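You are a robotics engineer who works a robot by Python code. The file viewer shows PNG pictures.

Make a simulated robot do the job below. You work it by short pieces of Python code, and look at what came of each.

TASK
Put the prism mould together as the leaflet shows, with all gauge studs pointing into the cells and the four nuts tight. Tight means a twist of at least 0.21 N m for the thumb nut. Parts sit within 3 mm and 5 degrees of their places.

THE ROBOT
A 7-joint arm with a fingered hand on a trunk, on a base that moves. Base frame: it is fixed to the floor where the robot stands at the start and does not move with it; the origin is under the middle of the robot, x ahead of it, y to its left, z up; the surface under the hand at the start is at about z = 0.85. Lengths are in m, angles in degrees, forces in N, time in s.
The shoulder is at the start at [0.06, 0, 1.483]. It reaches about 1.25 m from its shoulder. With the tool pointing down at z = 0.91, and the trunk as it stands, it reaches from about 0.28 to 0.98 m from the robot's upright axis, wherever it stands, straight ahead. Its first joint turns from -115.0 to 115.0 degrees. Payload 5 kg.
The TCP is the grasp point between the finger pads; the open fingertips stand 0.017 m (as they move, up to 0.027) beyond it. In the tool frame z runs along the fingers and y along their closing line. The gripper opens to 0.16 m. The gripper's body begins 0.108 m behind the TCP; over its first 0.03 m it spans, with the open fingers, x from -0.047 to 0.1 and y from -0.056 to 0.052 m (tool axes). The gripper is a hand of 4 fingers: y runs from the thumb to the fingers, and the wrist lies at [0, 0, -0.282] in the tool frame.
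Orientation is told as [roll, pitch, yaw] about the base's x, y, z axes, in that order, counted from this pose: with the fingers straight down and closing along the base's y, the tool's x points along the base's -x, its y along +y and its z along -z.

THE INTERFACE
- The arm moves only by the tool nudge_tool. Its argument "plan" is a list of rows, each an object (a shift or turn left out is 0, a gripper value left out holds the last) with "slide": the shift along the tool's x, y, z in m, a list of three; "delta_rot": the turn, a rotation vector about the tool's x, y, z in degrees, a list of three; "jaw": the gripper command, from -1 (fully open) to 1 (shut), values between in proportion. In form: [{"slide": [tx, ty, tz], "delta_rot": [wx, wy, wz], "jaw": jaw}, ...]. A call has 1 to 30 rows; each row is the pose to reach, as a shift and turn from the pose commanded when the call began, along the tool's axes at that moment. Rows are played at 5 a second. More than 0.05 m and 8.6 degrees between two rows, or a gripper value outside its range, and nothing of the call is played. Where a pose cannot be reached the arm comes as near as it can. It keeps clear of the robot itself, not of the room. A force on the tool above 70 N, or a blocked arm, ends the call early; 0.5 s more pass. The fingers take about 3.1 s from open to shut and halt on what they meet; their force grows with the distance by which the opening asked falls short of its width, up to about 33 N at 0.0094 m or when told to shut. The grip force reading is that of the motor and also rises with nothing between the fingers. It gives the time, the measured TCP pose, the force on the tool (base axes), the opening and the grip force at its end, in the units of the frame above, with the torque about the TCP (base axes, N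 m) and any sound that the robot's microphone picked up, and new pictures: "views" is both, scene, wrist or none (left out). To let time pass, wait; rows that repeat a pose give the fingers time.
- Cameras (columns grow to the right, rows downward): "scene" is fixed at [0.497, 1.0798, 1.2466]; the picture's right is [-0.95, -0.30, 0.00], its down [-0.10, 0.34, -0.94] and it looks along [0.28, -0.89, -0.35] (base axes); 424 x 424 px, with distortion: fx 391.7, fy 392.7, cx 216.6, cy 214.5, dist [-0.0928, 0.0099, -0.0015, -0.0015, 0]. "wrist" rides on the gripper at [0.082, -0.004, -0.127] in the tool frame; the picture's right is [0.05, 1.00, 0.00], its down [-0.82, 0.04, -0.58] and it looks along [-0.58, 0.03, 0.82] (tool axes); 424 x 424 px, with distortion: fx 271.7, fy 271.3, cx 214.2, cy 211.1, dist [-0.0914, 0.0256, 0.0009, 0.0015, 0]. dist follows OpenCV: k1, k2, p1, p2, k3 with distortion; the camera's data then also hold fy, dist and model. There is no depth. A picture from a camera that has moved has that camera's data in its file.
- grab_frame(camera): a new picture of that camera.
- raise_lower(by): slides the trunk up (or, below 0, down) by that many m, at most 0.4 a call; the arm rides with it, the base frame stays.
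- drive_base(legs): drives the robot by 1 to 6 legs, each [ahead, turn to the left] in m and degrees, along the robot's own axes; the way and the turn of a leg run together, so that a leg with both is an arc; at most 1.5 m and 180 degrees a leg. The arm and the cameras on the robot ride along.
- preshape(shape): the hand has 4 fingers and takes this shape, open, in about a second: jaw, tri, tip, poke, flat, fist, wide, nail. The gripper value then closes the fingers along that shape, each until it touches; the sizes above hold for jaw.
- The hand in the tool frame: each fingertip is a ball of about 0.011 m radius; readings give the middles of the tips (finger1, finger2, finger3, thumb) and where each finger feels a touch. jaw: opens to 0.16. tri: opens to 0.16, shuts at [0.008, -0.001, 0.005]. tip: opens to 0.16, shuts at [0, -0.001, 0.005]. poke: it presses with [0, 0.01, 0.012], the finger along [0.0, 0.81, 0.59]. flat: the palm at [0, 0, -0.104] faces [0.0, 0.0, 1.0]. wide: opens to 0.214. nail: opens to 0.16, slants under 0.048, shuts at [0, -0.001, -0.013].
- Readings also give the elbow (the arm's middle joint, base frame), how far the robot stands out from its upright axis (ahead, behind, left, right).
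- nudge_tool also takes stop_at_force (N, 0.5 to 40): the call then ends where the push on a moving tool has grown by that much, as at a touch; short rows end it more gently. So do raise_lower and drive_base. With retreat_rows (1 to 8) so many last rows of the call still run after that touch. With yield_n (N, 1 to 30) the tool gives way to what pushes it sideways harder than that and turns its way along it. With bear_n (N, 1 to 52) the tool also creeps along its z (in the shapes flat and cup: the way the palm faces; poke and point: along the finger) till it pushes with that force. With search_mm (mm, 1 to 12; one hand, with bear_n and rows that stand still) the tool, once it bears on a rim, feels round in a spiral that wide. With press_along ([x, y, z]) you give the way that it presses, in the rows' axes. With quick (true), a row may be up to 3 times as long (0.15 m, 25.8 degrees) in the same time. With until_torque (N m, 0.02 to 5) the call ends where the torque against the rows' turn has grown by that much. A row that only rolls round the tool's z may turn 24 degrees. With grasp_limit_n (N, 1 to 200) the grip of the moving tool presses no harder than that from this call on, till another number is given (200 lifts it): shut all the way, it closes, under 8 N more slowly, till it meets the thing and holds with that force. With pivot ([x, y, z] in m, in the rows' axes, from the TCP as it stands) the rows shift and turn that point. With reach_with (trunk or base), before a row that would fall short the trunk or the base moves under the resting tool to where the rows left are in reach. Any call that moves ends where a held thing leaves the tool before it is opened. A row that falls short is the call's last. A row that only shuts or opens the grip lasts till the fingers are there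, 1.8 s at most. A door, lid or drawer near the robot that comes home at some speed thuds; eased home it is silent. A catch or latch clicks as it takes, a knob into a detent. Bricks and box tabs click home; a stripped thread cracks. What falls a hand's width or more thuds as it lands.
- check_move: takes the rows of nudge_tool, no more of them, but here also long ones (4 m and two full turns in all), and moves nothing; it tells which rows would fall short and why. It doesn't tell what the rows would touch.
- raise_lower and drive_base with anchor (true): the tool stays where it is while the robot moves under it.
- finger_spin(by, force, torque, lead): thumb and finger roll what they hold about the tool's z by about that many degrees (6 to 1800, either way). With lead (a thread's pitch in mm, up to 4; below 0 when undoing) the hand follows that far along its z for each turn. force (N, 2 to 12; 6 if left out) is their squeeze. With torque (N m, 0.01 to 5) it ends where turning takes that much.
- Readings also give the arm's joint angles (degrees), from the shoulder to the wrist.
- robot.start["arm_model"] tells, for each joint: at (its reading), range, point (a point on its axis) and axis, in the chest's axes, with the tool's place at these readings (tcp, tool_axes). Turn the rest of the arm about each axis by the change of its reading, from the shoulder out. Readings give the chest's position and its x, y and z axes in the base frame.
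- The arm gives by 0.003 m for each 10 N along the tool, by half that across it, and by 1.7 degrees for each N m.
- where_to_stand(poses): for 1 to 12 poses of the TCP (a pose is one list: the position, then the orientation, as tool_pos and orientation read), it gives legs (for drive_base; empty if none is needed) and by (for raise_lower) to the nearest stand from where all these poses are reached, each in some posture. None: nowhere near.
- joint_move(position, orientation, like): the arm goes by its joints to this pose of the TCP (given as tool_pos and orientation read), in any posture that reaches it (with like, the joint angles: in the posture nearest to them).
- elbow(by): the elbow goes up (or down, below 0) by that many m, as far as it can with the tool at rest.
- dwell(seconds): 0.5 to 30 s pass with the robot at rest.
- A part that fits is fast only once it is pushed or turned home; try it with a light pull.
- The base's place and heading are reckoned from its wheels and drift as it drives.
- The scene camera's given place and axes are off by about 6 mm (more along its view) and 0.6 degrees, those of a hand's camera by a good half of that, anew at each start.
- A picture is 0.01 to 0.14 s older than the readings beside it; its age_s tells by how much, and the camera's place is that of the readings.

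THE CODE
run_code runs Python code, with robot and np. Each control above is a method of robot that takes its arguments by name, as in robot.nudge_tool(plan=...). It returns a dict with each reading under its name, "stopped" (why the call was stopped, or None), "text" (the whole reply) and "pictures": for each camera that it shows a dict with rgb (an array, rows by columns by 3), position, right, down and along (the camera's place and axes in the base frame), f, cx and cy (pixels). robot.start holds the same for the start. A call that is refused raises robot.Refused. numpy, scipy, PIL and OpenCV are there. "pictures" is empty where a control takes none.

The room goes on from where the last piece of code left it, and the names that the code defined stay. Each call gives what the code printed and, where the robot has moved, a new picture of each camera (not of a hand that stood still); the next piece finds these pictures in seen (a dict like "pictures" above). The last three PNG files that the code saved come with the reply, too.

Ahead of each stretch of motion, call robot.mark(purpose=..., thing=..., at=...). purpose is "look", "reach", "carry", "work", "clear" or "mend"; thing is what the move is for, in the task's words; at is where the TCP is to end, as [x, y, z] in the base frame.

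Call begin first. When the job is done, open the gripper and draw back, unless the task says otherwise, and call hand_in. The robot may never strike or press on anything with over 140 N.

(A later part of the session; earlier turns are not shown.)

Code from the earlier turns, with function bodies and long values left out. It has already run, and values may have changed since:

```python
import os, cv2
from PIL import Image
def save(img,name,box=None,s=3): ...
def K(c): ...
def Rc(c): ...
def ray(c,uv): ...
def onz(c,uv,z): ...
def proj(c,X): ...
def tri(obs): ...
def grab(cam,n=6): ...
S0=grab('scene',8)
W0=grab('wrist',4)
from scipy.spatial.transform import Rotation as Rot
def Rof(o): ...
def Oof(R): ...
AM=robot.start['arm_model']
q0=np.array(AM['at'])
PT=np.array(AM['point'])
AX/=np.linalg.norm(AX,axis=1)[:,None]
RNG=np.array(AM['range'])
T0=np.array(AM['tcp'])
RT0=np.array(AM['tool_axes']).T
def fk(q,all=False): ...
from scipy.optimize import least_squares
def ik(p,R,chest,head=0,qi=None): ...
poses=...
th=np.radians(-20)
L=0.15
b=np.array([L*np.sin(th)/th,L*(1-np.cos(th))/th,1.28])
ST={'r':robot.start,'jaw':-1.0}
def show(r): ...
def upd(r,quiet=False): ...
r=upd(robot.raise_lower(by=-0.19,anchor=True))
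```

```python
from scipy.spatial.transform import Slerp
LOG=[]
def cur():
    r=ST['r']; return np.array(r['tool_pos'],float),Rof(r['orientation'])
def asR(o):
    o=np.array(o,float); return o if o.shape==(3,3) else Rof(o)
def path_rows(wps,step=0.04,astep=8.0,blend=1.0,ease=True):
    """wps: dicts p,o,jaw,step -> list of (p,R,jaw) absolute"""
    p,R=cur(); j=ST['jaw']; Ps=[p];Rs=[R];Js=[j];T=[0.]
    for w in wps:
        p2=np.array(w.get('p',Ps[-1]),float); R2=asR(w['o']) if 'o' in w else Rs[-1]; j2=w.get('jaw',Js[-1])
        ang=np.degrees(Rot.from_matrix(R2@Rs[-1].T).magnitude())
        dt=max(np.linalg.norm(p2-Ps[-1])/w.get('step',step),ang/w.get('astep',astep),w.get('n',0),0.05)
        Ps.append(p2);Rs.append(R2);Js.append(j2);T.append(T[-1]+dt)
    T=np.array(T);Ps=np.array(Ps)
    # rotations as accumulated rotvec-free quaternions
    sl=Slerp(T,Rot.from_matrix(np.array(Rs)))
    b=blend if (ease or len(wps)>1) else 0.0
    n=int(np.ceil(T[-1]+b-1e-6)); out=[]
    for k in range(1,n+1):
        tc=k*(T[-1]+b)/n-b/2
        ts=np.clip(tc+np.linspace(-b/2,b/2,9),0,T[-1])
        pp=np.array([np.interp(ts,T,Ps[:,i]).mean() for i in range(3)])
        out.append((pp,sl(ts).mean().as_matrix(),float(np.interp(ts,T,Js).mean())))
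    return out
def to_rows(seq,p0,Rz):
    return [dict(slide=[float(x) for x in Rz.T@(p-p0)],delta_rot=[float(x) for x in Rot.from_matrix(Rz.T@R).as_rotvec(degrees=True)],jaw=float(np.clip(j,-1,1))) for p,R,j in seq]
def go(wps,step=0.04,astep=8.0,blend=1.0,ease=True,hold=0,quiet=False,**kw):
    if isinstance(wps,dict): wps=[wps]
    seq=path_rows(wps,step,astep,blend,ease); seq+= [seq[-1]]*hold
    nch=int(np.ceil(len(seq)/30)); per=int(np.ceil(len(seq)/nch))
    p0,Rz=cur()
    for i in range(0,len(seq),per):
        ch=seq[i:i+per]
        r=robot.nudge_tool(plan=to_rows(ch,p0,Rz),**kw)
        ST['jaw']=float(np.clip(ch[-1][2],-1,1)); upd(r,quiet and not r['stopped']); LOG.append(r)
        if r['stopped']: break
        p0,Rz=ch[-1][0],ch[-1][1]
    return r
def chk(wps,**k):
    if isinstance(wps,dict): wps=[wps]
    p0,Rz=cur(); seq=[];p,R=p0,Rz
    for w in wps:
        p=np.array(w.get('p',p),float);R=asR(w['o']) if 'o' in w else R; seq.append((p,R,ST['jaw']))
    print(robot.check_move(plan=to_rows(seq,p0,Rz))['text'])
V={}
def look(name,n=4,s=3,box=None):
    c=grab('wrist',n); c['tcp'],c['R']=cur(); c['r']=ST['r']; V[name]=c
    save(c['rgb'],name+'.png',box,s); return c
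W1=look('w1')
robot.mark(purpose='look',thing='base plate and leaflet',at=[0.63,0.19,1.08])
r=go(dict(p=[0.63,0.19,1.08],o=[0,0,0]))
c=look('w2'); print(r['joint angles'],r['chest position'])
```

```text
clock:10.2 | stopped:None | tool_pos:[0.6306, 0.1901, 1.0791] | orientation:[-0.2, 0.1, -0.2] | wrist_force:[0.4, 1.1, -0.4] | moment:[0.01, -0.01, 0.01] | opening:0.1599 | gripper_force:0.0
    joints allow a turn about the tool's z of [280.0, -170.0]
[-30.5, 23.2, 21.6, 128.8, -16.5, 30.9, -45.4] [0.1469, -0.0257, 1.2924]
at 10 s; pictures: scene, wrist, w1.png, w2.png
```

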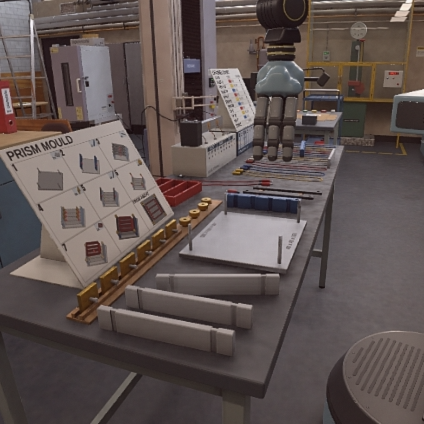

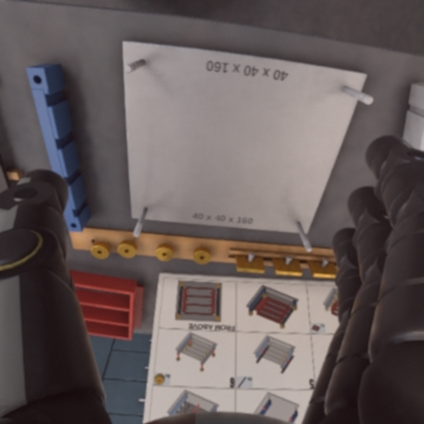

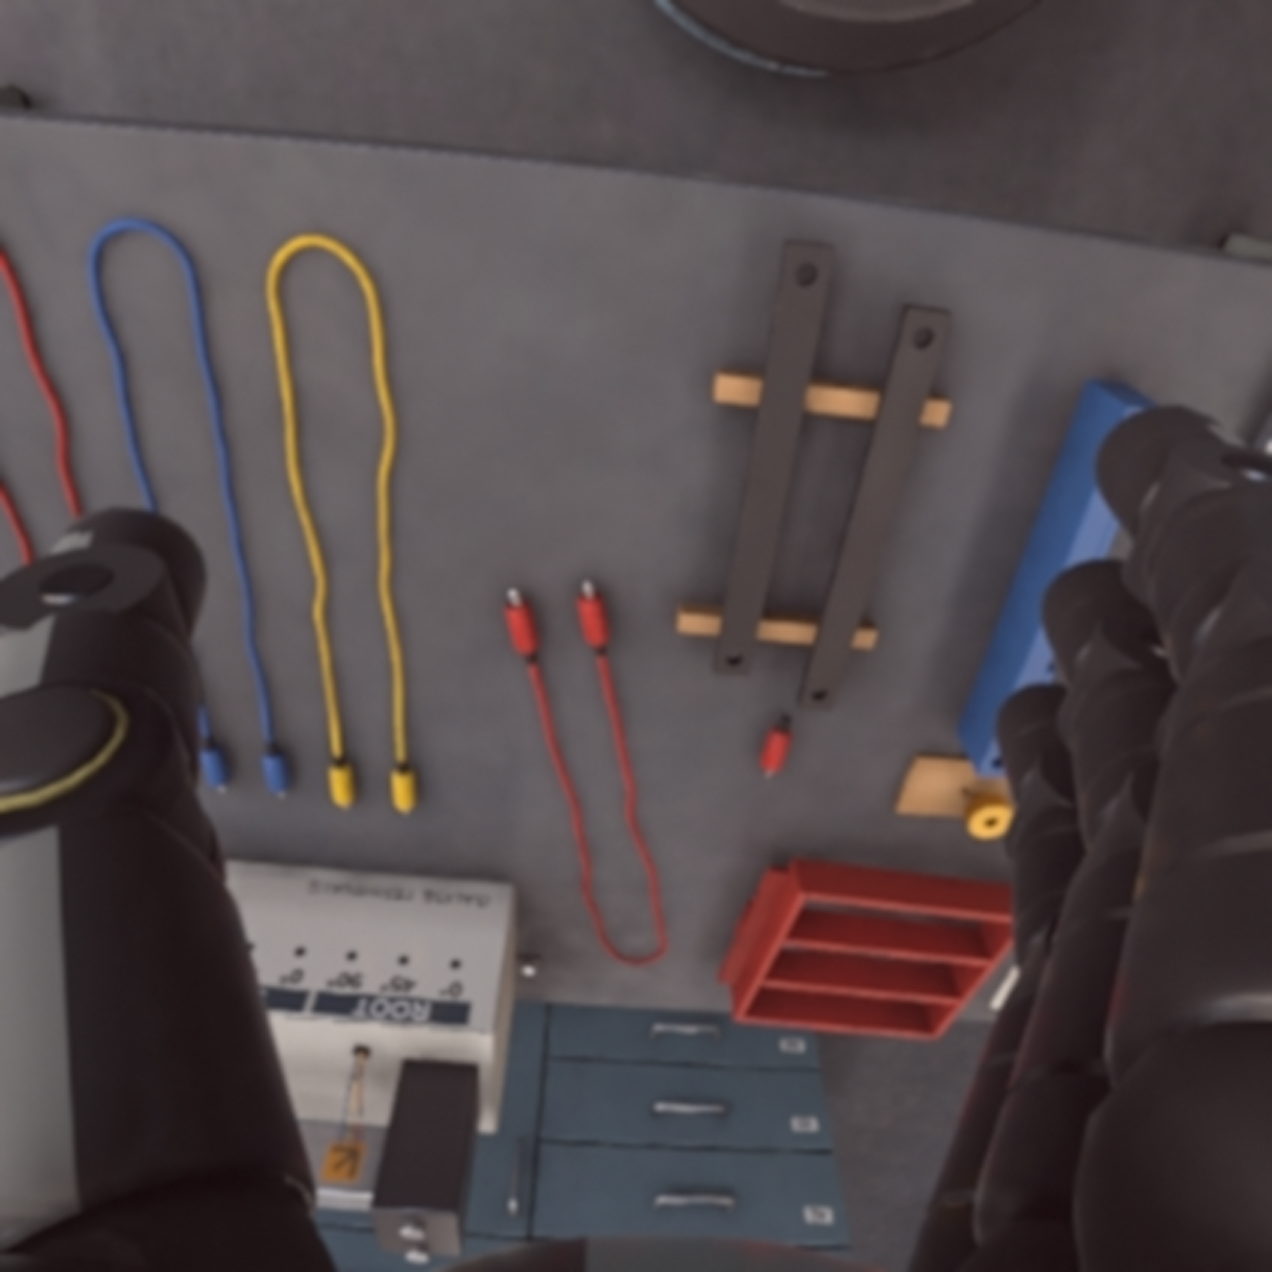

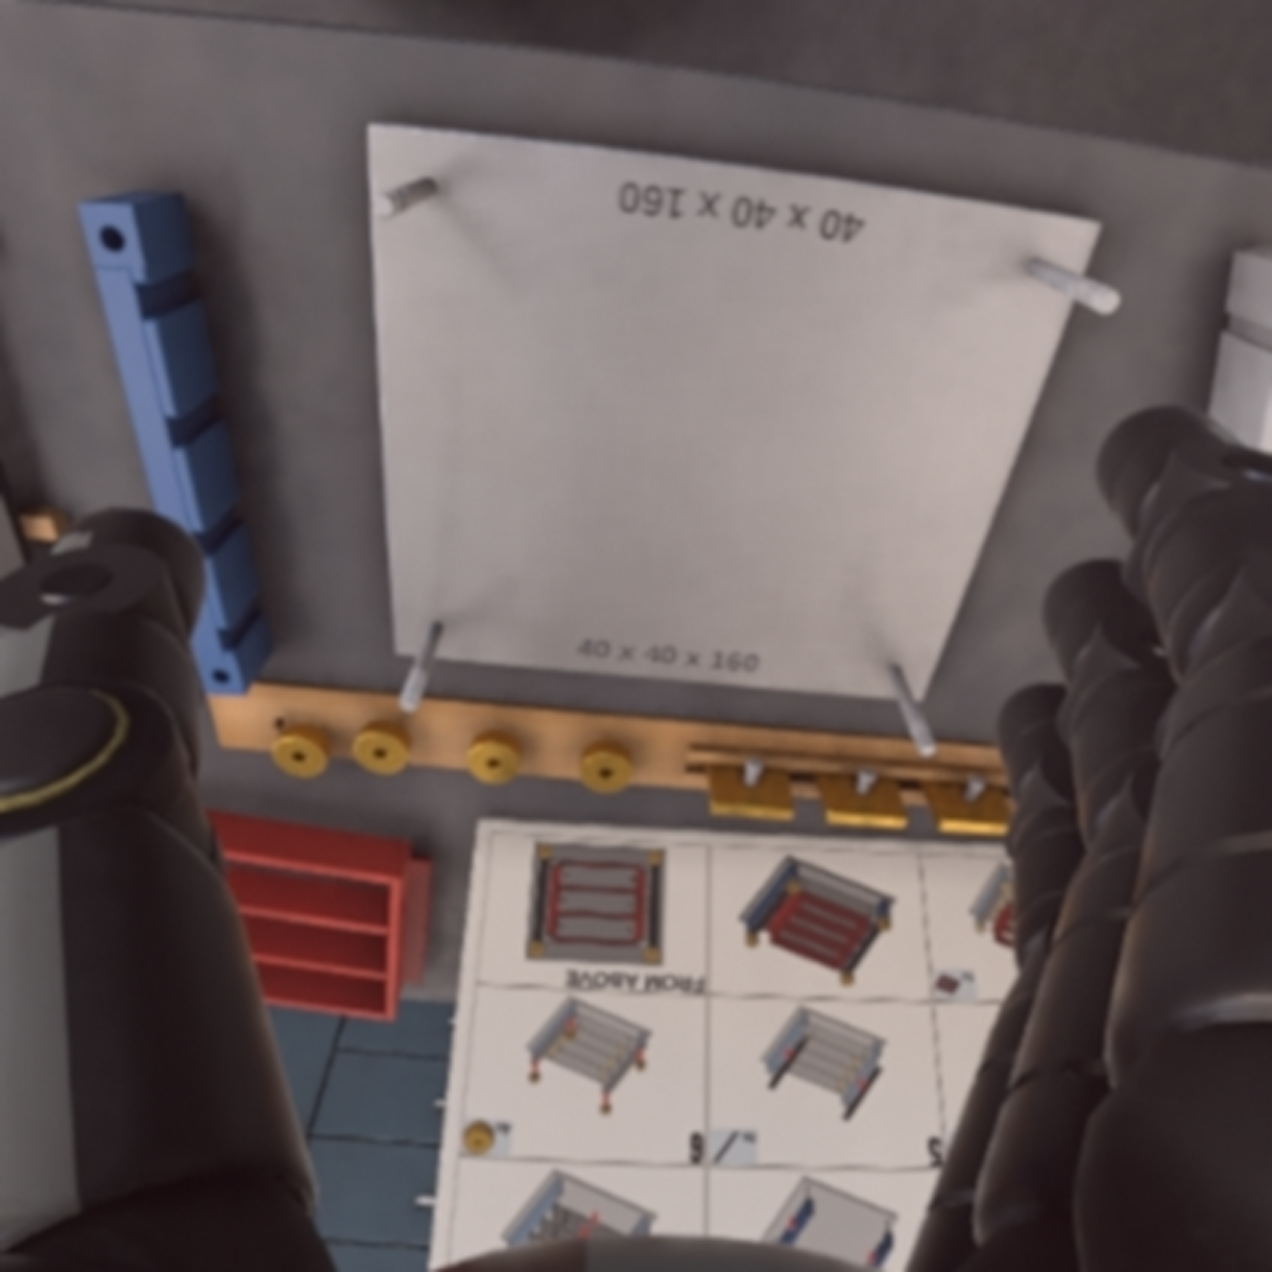

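```python
def zoom(c,name,box,s=8,pts=None,segs=None,grid=10,gain=1.0):
    img=c['rgb'] if isinstance(c,dict) else c
    x0,y0,x1,y1=box
    M=np.float32([[s,0,-x0*s],[0,s,-y0*s]])  # pixel centre (x0,y0) -> (0,0)
    a=cv2.warpAffine(img,M,((x1-x0)*s,(y1-y0)*s),flags=cv2.INTER_CUBIC)
    if gain!=1: a=np.clip(255*(a/255.)**(1/gain),0,255).astype(np.uint8)
    a=np.ascontiguousarray(a)
    if grid:
        for x in range(int(np.ceil(x0/grid))*grid,x1,grid):
            cv2.line(a,((x-x0)*s,0),((x-x0)*s,8),(0,255,0),1); cv2.putText(a,str(x),((x-x0)*s-12,20),0,0.4,(0,255,0),1)
        for y in range(int(np.ceil(y0/grid))*grid,y1,grid):
            cv2.line(a,(0,(y-y0)*s),(8,(y-y0)*s),(0,255,0),1); cv2.putText(a,str(y),(10,(y-y0)*s+4),0,0.4,(0,255,0),1)
    if pts is not None:
        for u in np.array(pts).reshape(-1,2):
            cv2.drawMarker(a,(int(round((u[0]-x0)*s)),int(round((u[1]-y0)*s))),(255,0,255),cv2.MARKER_CROSS,9,1)
    if segs is not None:
        for sg in segs:
            sg=np.array(sg,float)
            if len(sg)==2: sg=np.linspace(sg[0],sg[1],12)
            u=(proj(c,sg)-[x0,y0])*s
            if np.abs(u).max()<2e4: cv2.polylines(a,[np.round(u*16).astype(np.int32)],False,(0,255,255),1,cv2.LINE_AA,4)
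    Image.fromarray(a).save(name)
c=V['w2']
zoom(c,'a.png',(15,30,165,245),6)
zoom(c,'b.png',(270,55,400,265),6)
Image.fromarray(cv2.resize(c['rgb'][270:424,140:340][::-1,::-1].copy(),None,fx=6,fy=6,interpolation=cv2.INTER_CUBIC)).save('c.png')
for k in V:
    c=V[k]; print(k,c['R'].T@(c['position']-c['tcp']),(Rc(c)@c['R']).round(4).tolist())
```

```text
w1 [ 0.0817 -0.0028 -0.1271] [[0.049, 0.9988, 0.003], [-0.8166, 0.0418, -0.5757], [-0.5752, 0.0258, 0.8176]]
w2 [ 0.0821 -0.0032 -0.1269] [[0.0514, 0.9987, -0.0013], [-0.816, 0.0413, -0.5766], [-0.5758, 0.0307, 0.817]]
at 10 s; pictures: a.png, b.png, c.png
```

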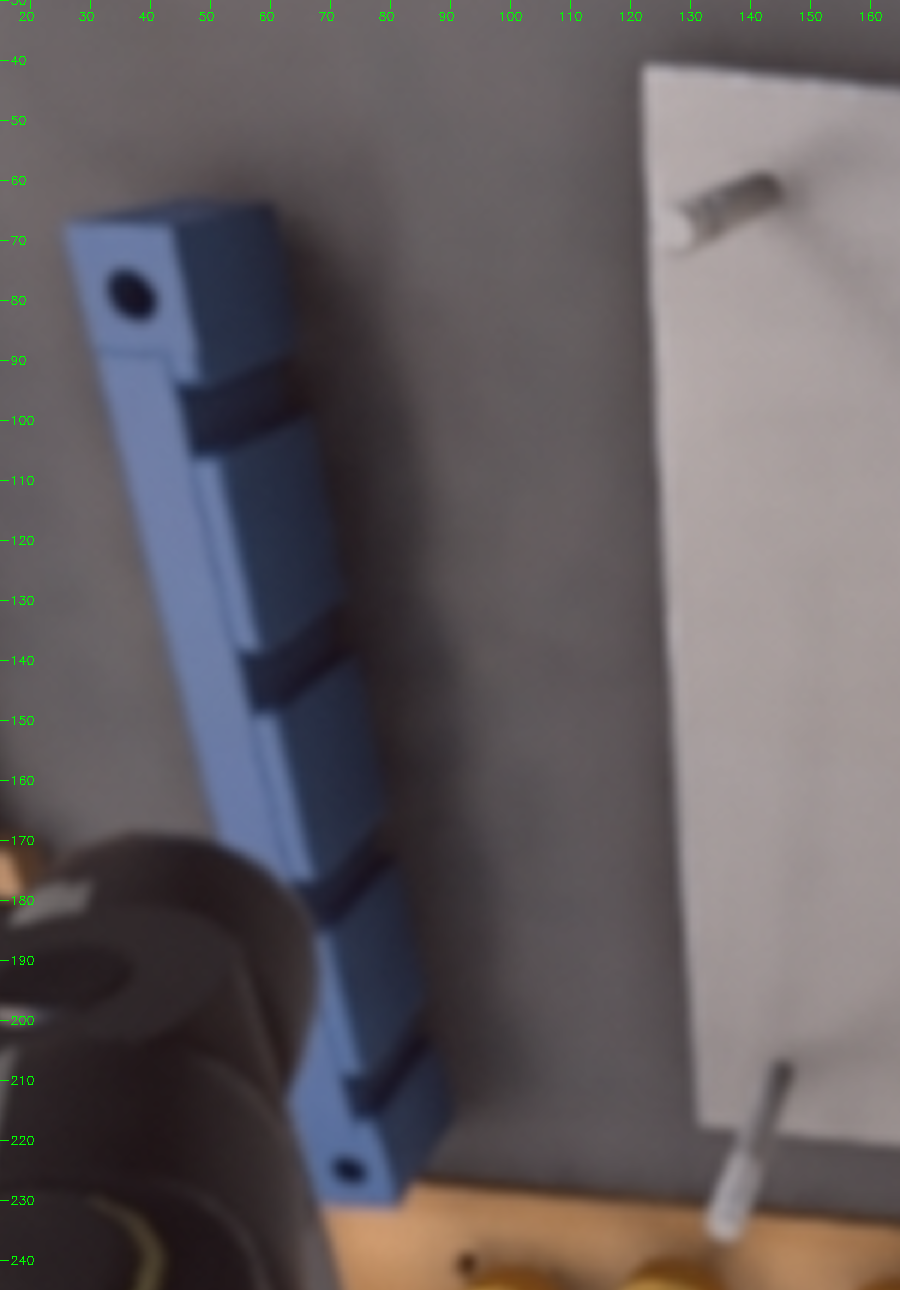

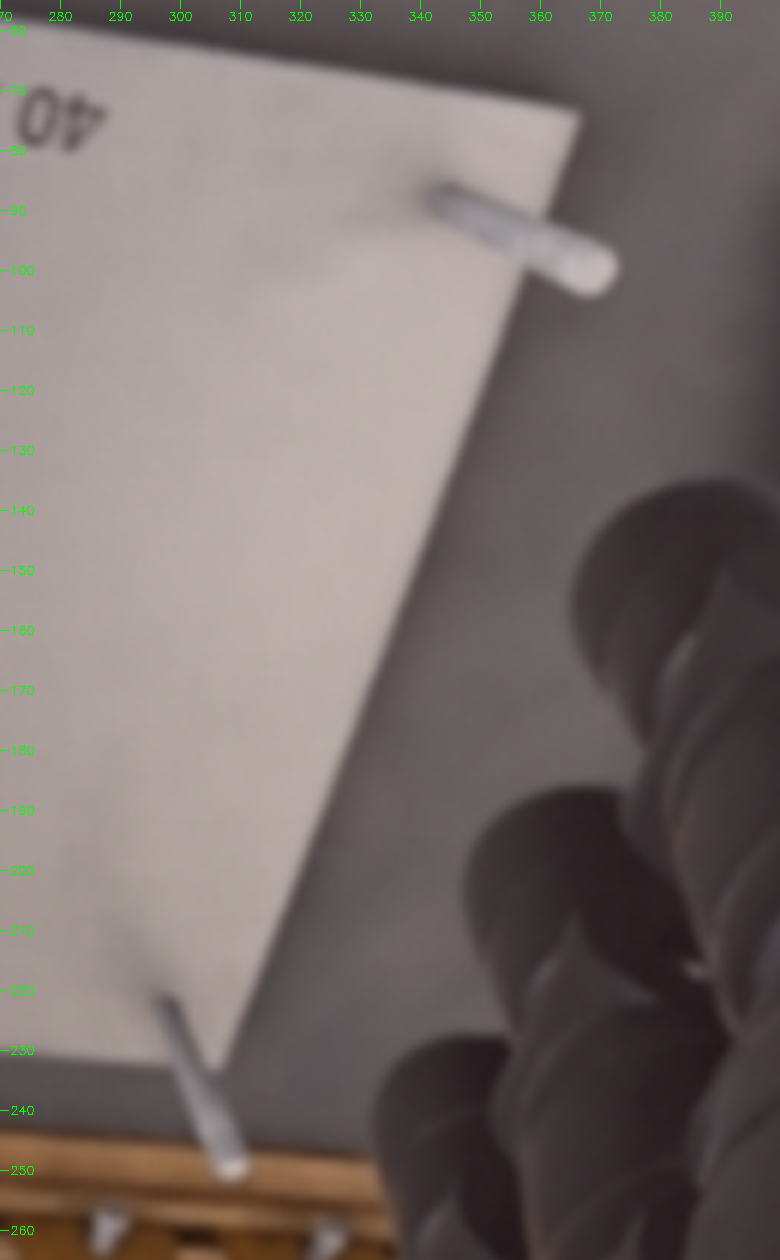

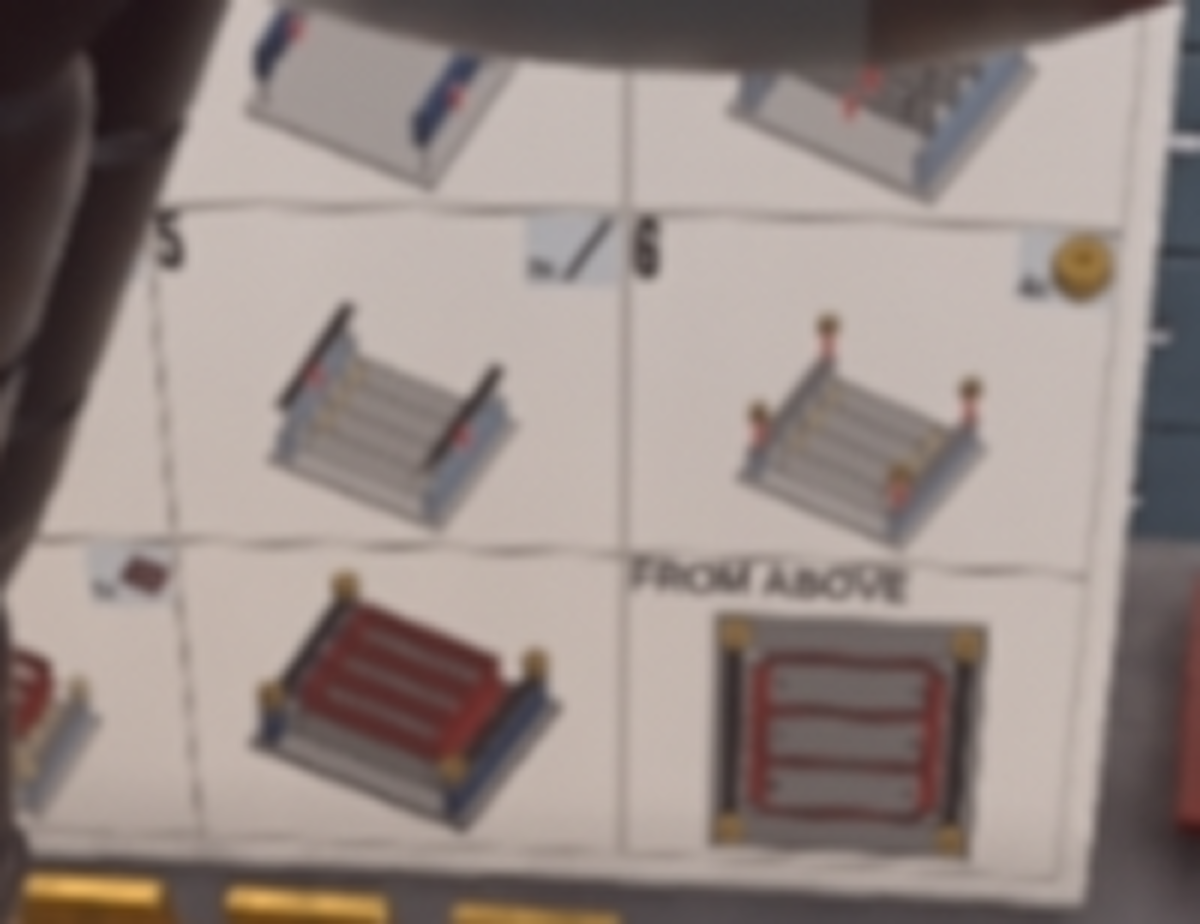

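```python
S1=grab('scene',8)
zoom(V['w1'],'a.png',(220,110,390,355),5)
zoom(V['w2'],'b.png',(55,220,345,345),5)
zoom(S1,'c.png',(150,170,315,280),8)
print(seen['wrist']['position'],V['w2']['position'],seen['wrist']['right'],V['w2']['right'])
def fkworld(r):
    p,R=fk(np.array(r['joint angles'])); A=np.array(r['chest axes']).T
    return A@p+np.array(r['chest position']),A@R
CAMP=np.array([0.082,-0.004,-0.127])
for nm,r,c in [('0',robot.start,W0),('w1',V['w1']['r'],V['w1']),('w2',V['w2']['r'],V['w2'])]:
    p,R=fkworld(r); print(nm,p,Oof(R),r['tool_pos'],r['orientation'],R.T@(c['position']-p),(Rc(c)@R).round(4).tolist())
```

```text
[0.5487 0.1876 1.2062] [0.5487 0.1876 1.2062] [-0.048   0.9988 -0.0021] [-0.048   0.9988 -0.0021]
0 [ 0.5637 -0.2252  1.1058] [-0.0237  0.0174  0.0125] [0.5651, -0.2247, 1.1059] [0.0, 0.0, 0.1] [ 0.0803 -0.0047 -0.127 ] [[0.052, 0.9986, -0.0003], [-0.8157, 0.0423, -0.5769], [-0.5761, 0.0303, 0.8168]]
w1 [ 0.5639 -0.2274  1.1053] [-0.1134 -0.0646 -0.5782] [0.5637, -0.2277, 1.1056] [0.0, -0.1, -0.5] [ 0.0819 -0.0034 -0.1274] [[0.0504, 0.9988, 0.001], [-0.8162, 0.0418, -0.5763], [-0.5756, 0.0282, 0.8172]]
w2 [0.6298 0.1891 1.0779] [-0.2387  0.2878 -0.1924] [0.6306, 0.1901, 1.0791] [-0.2, 0.1, -0.2] [ 0.0818 -0.0023 -0.1278] [[0.0513, 0.9987, -0.0018], [-0.8141, 0.0408, -0.5793], [-0.5785, 0.0312, 0.8151]]
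at 10 s; pictures: a.png, b.png, c.png
```

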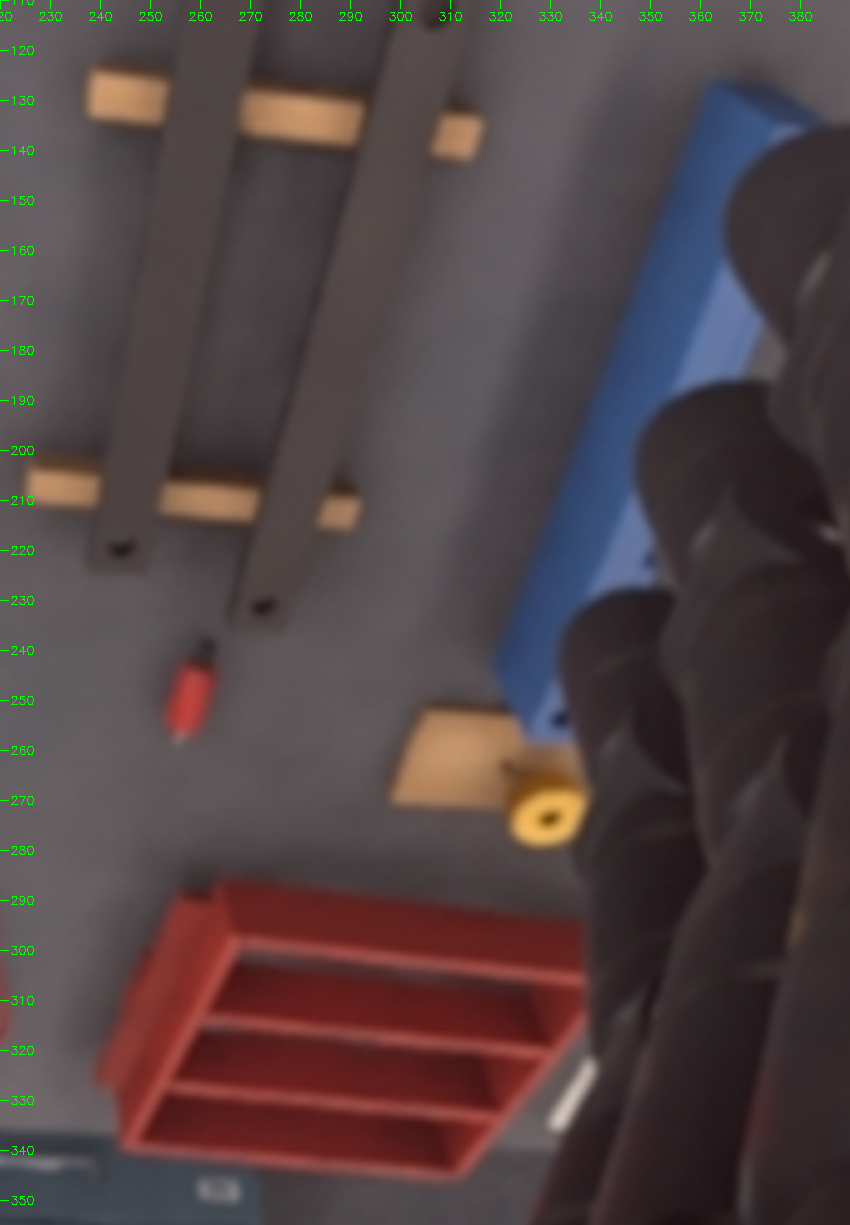

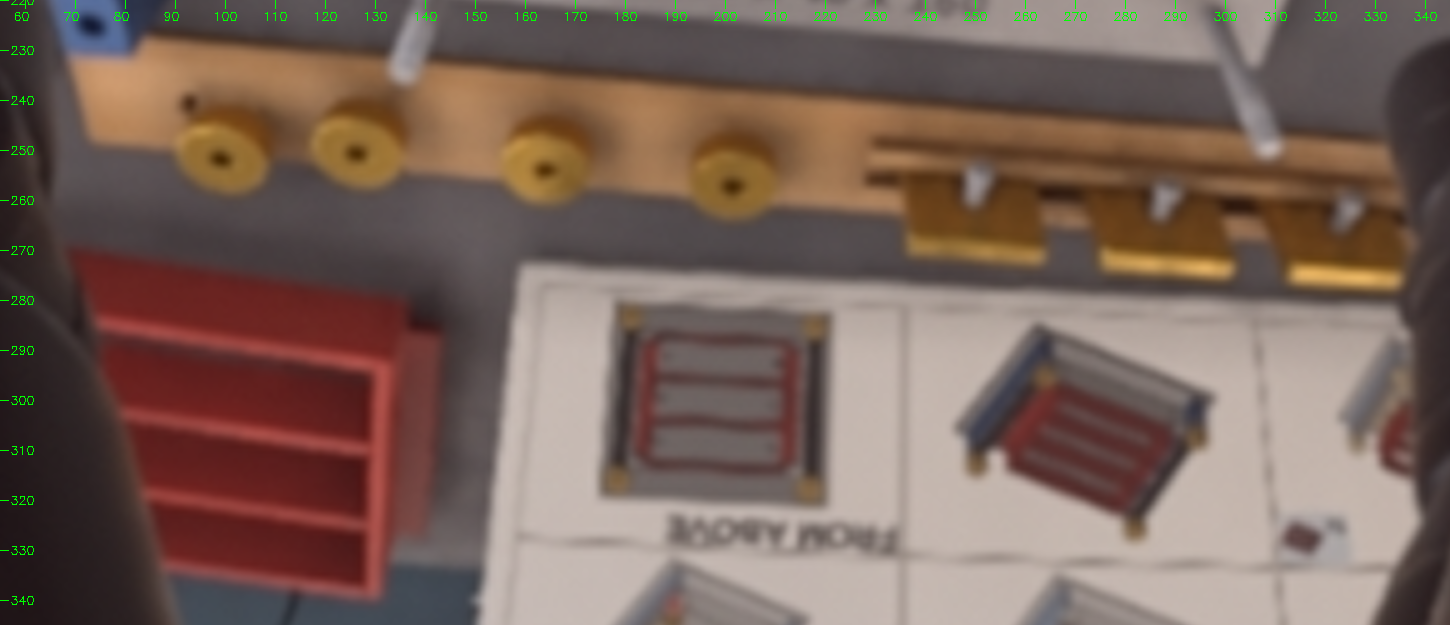

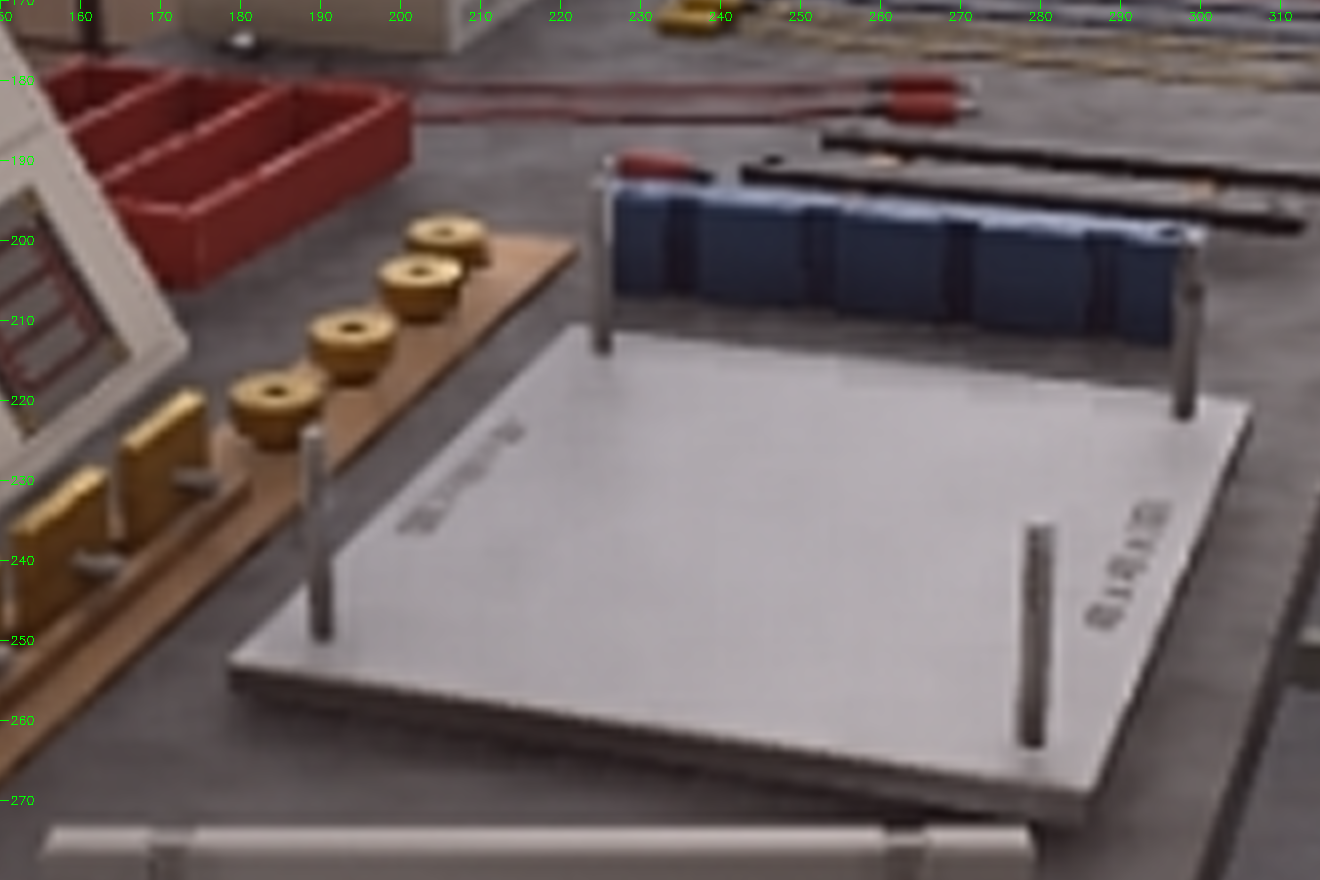

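```python
V['S']=S1
def adj(c,d):
    """d: 3 transl (camera axes, m), 3 rot (camera axes, rad)"""
    R=Rc(c); c2=dict(c); c2['position']=np.array(c['position'])+R.T@d[:3]
    R2=Rot.from_rotvec(d[3:]).as_matrix().T@R; c2['right'],c2['down'],c2['along']=R2
    return c2
def Rz2(a):
    a=np.radians(a); return np.array([[np.cos(a),-np.sin(a),0],[np.sin(a),np.cos(a),0],[0,0,1]])
OBS={'w1':dict(bhF=(332,253.7),n4=(329.7,273.7),dot=(321.5,263),rackF=(298,270.3),hopFP=(312.5,346),hopNM=(266.5,297.3)),
'w2':dict(bhF=(73.2,225),bhN=(37.1,79.2),n4=(99.1,251.7),dot=(92.8,240.7),rackF=(72.7,248),hopFP=(131,340),hopNP=(133.5,292),n3=(126.2,250.5),n2=(164,253.8),n1=(201.3,257.1),
  cNM=(122.2,40.8),cNP=(366.7,73.8),cFP=(307,233.5),cFM=(131.3,217.5),tNM=(127.6,68.3),tNP=(368.6,99.8),tFP=(308.7,249.3),tFM=(135.6,234.3),bNM=(141.8,61.7),bNP=(343.6,88.2),bFP=(297.5,222.5),bFM=(145.3,208.3)),
'S':dict(n4=(205.6,199),n3=(202.3,203.8),n2=(193.9,210.8),n1=(184.3,218.9),cFP=(178.5,252.6),cNP=(286.3,269),cNM=(306.3,220.4),cFM=(221,210.3),tFP=(189.2,223.7),tNP=(280,235.3),tFM=(225.5,191),bFP=(190.1,249.3),bNP=(278.9,262.7),bNM=(297.9,221.7),bFM=(225.2,213.7),hopNP=(173.8,196.3),hopNM=(201.3,181.6),bhN=(296,198.8))}
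def plate_pts(q):
    cx,cy,cz,yaw,lx,ly,sx,sy,sh=q; D={}
    for a,sa in (('N',-1),('F',1)):
        for b,sb in (('M',-1),('P',1)):
            D['c'+a+b]=np.array([cx,cy,cz])+Rz2(yaw)@[sa*lx,sb*ly,0]
            D['b'+a+b]=np.array([cx,cy,cz])+Rz2(yaw)@[sa*sx,sb*sy,0]
            D['t'+a+b]=np.array([cx,cy,cz])+Rz2(yaw)@[sa*sx,sb*sy,sh]
    return D
def bundle(OBS,verbose=True):
    views=list(OBS); q0_=np.array([0.685,0.2,0.86,-3,0.12,0.14,0.1,0.12,0.065]); fixed=plate_pts(q0_)
    names=[n for n in sorted({n for v in OBS for n in OBS[v]}) if n not in fixed and sum(n in OBS[v] for v in OBS)>1]
    X0=[tri([(V[v],OBS[v][n]) for v in views if n in OBS[v]])[0] for n in names]
    x0=np.r_[q0_,np.zeros(6),np.zeros(6*len(views)),np.ravel(X0)]
    def unpack(x):
        D=plate_pts(x[:9]); m=x[9:15]; dv=x[15:15+6*len(views)].reshape(-1,6)
        D.update(dict(zip(names,x[15+6*len(views):].reshape(-1,3))))
        C={v:adj(V[v],dv[i]+(0 if v=='S' else m)) for i,v in enumerate(views)}
        return D,C,m,dv
    def f(x):
        D,C,m,dv=unpack(x); res=[m[:3]/0.003,m[3:]/0.005]
        for i,v in enumerate(views):
            ns=[n for n in OBS[v] if n in D]
            res.append(((proj(C[v],[D[n] for n in ns])-np.array([OBS[v][n] for n in ns]))/0.35).ravel())
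            res+= [dv[i,:3]/0.01,dv[i,3:]/0.012] if v=='S' else [dv[i,:3]/0.0005,dv[i,3:]/0.0015]
        return np.concatenate(res)
    s=least_squares(f,x0,x_scale='jac',loss='soft_l1'); D,C,m,dv=unpack(s.x)
    sd=np.sqrt(np.diag(np.linalg.inv(s.jac.T@s.jac)))
    if verbose:
        print('plate',s.x[:9],'\n  sd',sd[:9]); print('mount',m,'\n  sd',sd[9:15])
        for i,v in enumerate(views):
            ns=[n for n in OBS[v] if n in D]; e=proj(C[v],[D[n] for n in ns])-np.array([OBS[v][n] for n in ns])
            print(v,dv[i],'rms',e.std().round(2),[(n,x.round(1).tolist()) for n,x in zip(ns,e) if np.abs(x).max()>0.7])
        for n in names: print(n,D[n])
    return s.x[:9],D,C,m
PQ,D,C,MNT=bundle(OBS)
```

```text
plate [ 0.6875  0.2213  0.8659 -3.6364  0.1199  0.1404  0.1004  0.1186  0.0622] 
  sd [0.0032 0.0033 0.0038 0.2215 0.0008 0.001  0.0007 0.0008 0.0006]
mount [ 0.0005 -0.0006 -0.0001  0.0118  0.0063  0.0004] 
  sd [0.003  0.003  0.0029 0.0031 0.0038 0.003 ]
w1 [-0.      0.     -0.     -0.0007 -0.      0.0002] rms 0.2 []
w2 [ 0.     -0.0001  0.      0.0015  0.0004 -0.0002] rms 0.13 []
S [-0.0056 -0.0059  0.0071 -0.0025  0.0028  0.0186] rms 0.28 [('tFM', [-0.5, 1.2])]
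bhF [ 0.7985 -0.0086  0.8908]
bhN [ 0.5968 -0.0029  0.8917]
dot [ 0.8547 -0.0016  0.8594]
hopFP [1.1068 0.0383 0.8917]
hopNM [ 0.9186 -0.106   0.8921]
hopNP [0.9446 0.065  0.8924]
n1 [0.8672 0.1842 0.8756]
n2 [0.8626 0.1223 0.8762]
n3 [0.8594 0.0596 0.8756]
n4 [0.8652 0.0128 0.8754]
rackF [ 0.8767 -0.0433  0.8574]
at 10 s; pictures: none, as the robot has not moved
```

```python
def J(w): return 1-w/0.08
robot.mark(purpose='reach',thing='first end block',at=[0.698,-0.006,0.885])
r=go(dict(p=[0.672,-0.005,0.975],o=[0,0,-1.6],jaw=J(0.06)),step=0.028)
c=look('w3'); print(r['fingertips'],r['joint angles'])
p,R=fkworld(r);print(p,Oof(R),c['position'],c['right'],c['along'])
```

```text
clock:12.6 | stopped:None | tool_pos:[0.6733, -0.0038, 0.9734] | orientation:[0.0, 0.0, -1.6] | wrist_force:[-0.5, 0.9, -0.5] | moment:[0.02, -0.01, -0.01] | opening:0.0647 | gripper_force:0.1
    joints allow a turn about the tool's z of [320.0, -150.0]
[[0.0303, 0.0408, 0.0073], [-0.0003, 0.0406, 0.007], [-0.0296, 0.0416, 0.0077], [-0.0002, -0.047, 0.0046]] [-13.9, 33.7, 13.2, 131.7, -25.9, 16.9, -59.0]
[ 0.673  -0.0045  0.973 ] [-0.0294 -0.0085 -1.5389] [ 0.5902 -0.0056  1.0998] [-0.0242  0.9997  0.0005] [ 0.5763  0.0144 -0.817 ]
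at 13 s; pictures: scene, wrist, w3.png
```

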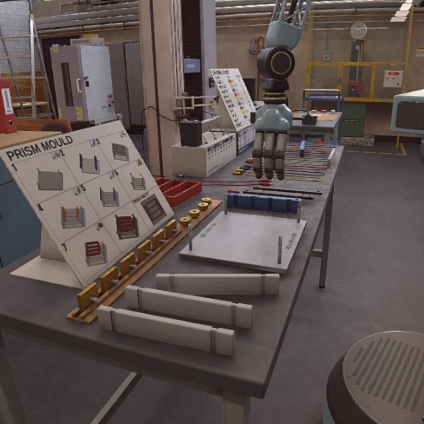

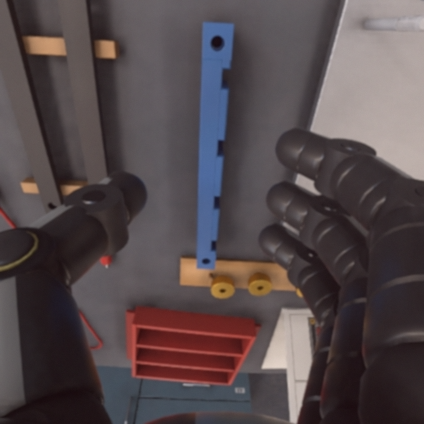

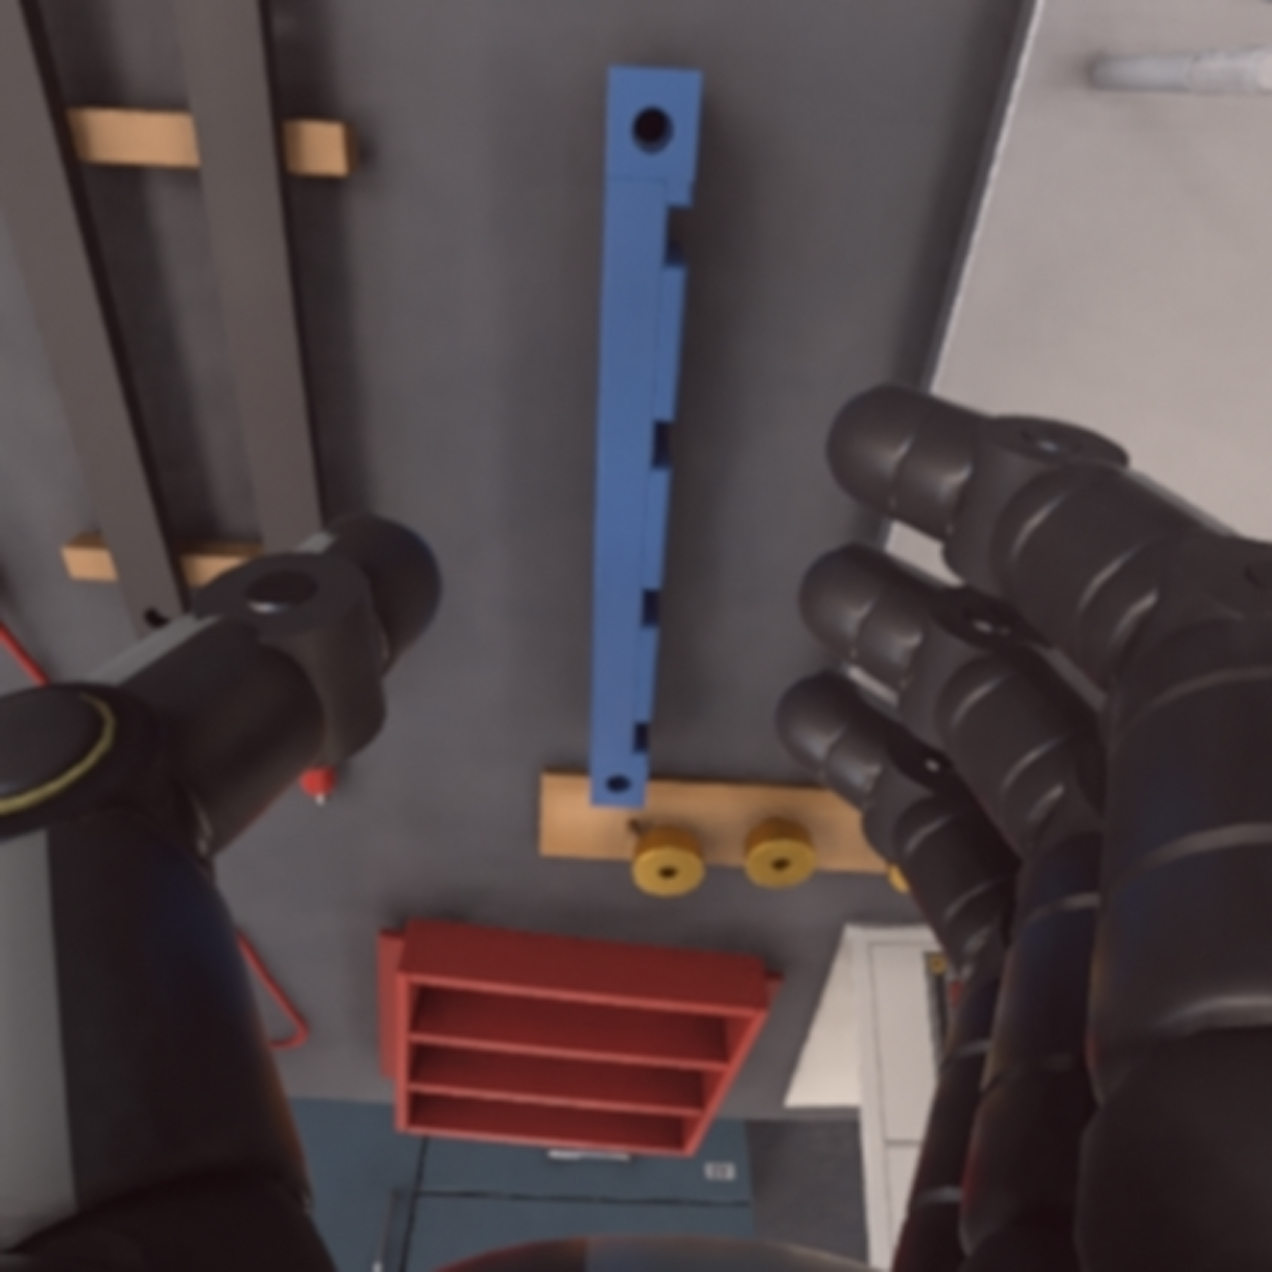

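```python
def ballsegs(c,ctr,rad):
    d=ctr-c['position'];L=np.linalg.norm(d);d/=L;a=np.cross(d,[0,1,0.3]);a/=np.linalg.norm(a);b=np.cross(d,a)
    t=np.linspace(0,2*np.pi,40)[:,None]; return ctr+rad*(np.cos(t)*a+np.sin(t)*b)
c=V['w3']; ca=adj(c,MNT)
tips=[c['tcp']+c['R']@np.array(t) for t in c['r']['fingertips']]
zoom(c,'a.png',(90,110,330,280),5,segs=[ballsegs(c,t,0.011) for t in tips],gain=1.3)
zoom(c,'b.png',(185,10,255,170),8)
zoom(c,'c.png',(115,230,300,395),7)
```

```text
at 13 s; pictures: a.png, b.png, c.png
```

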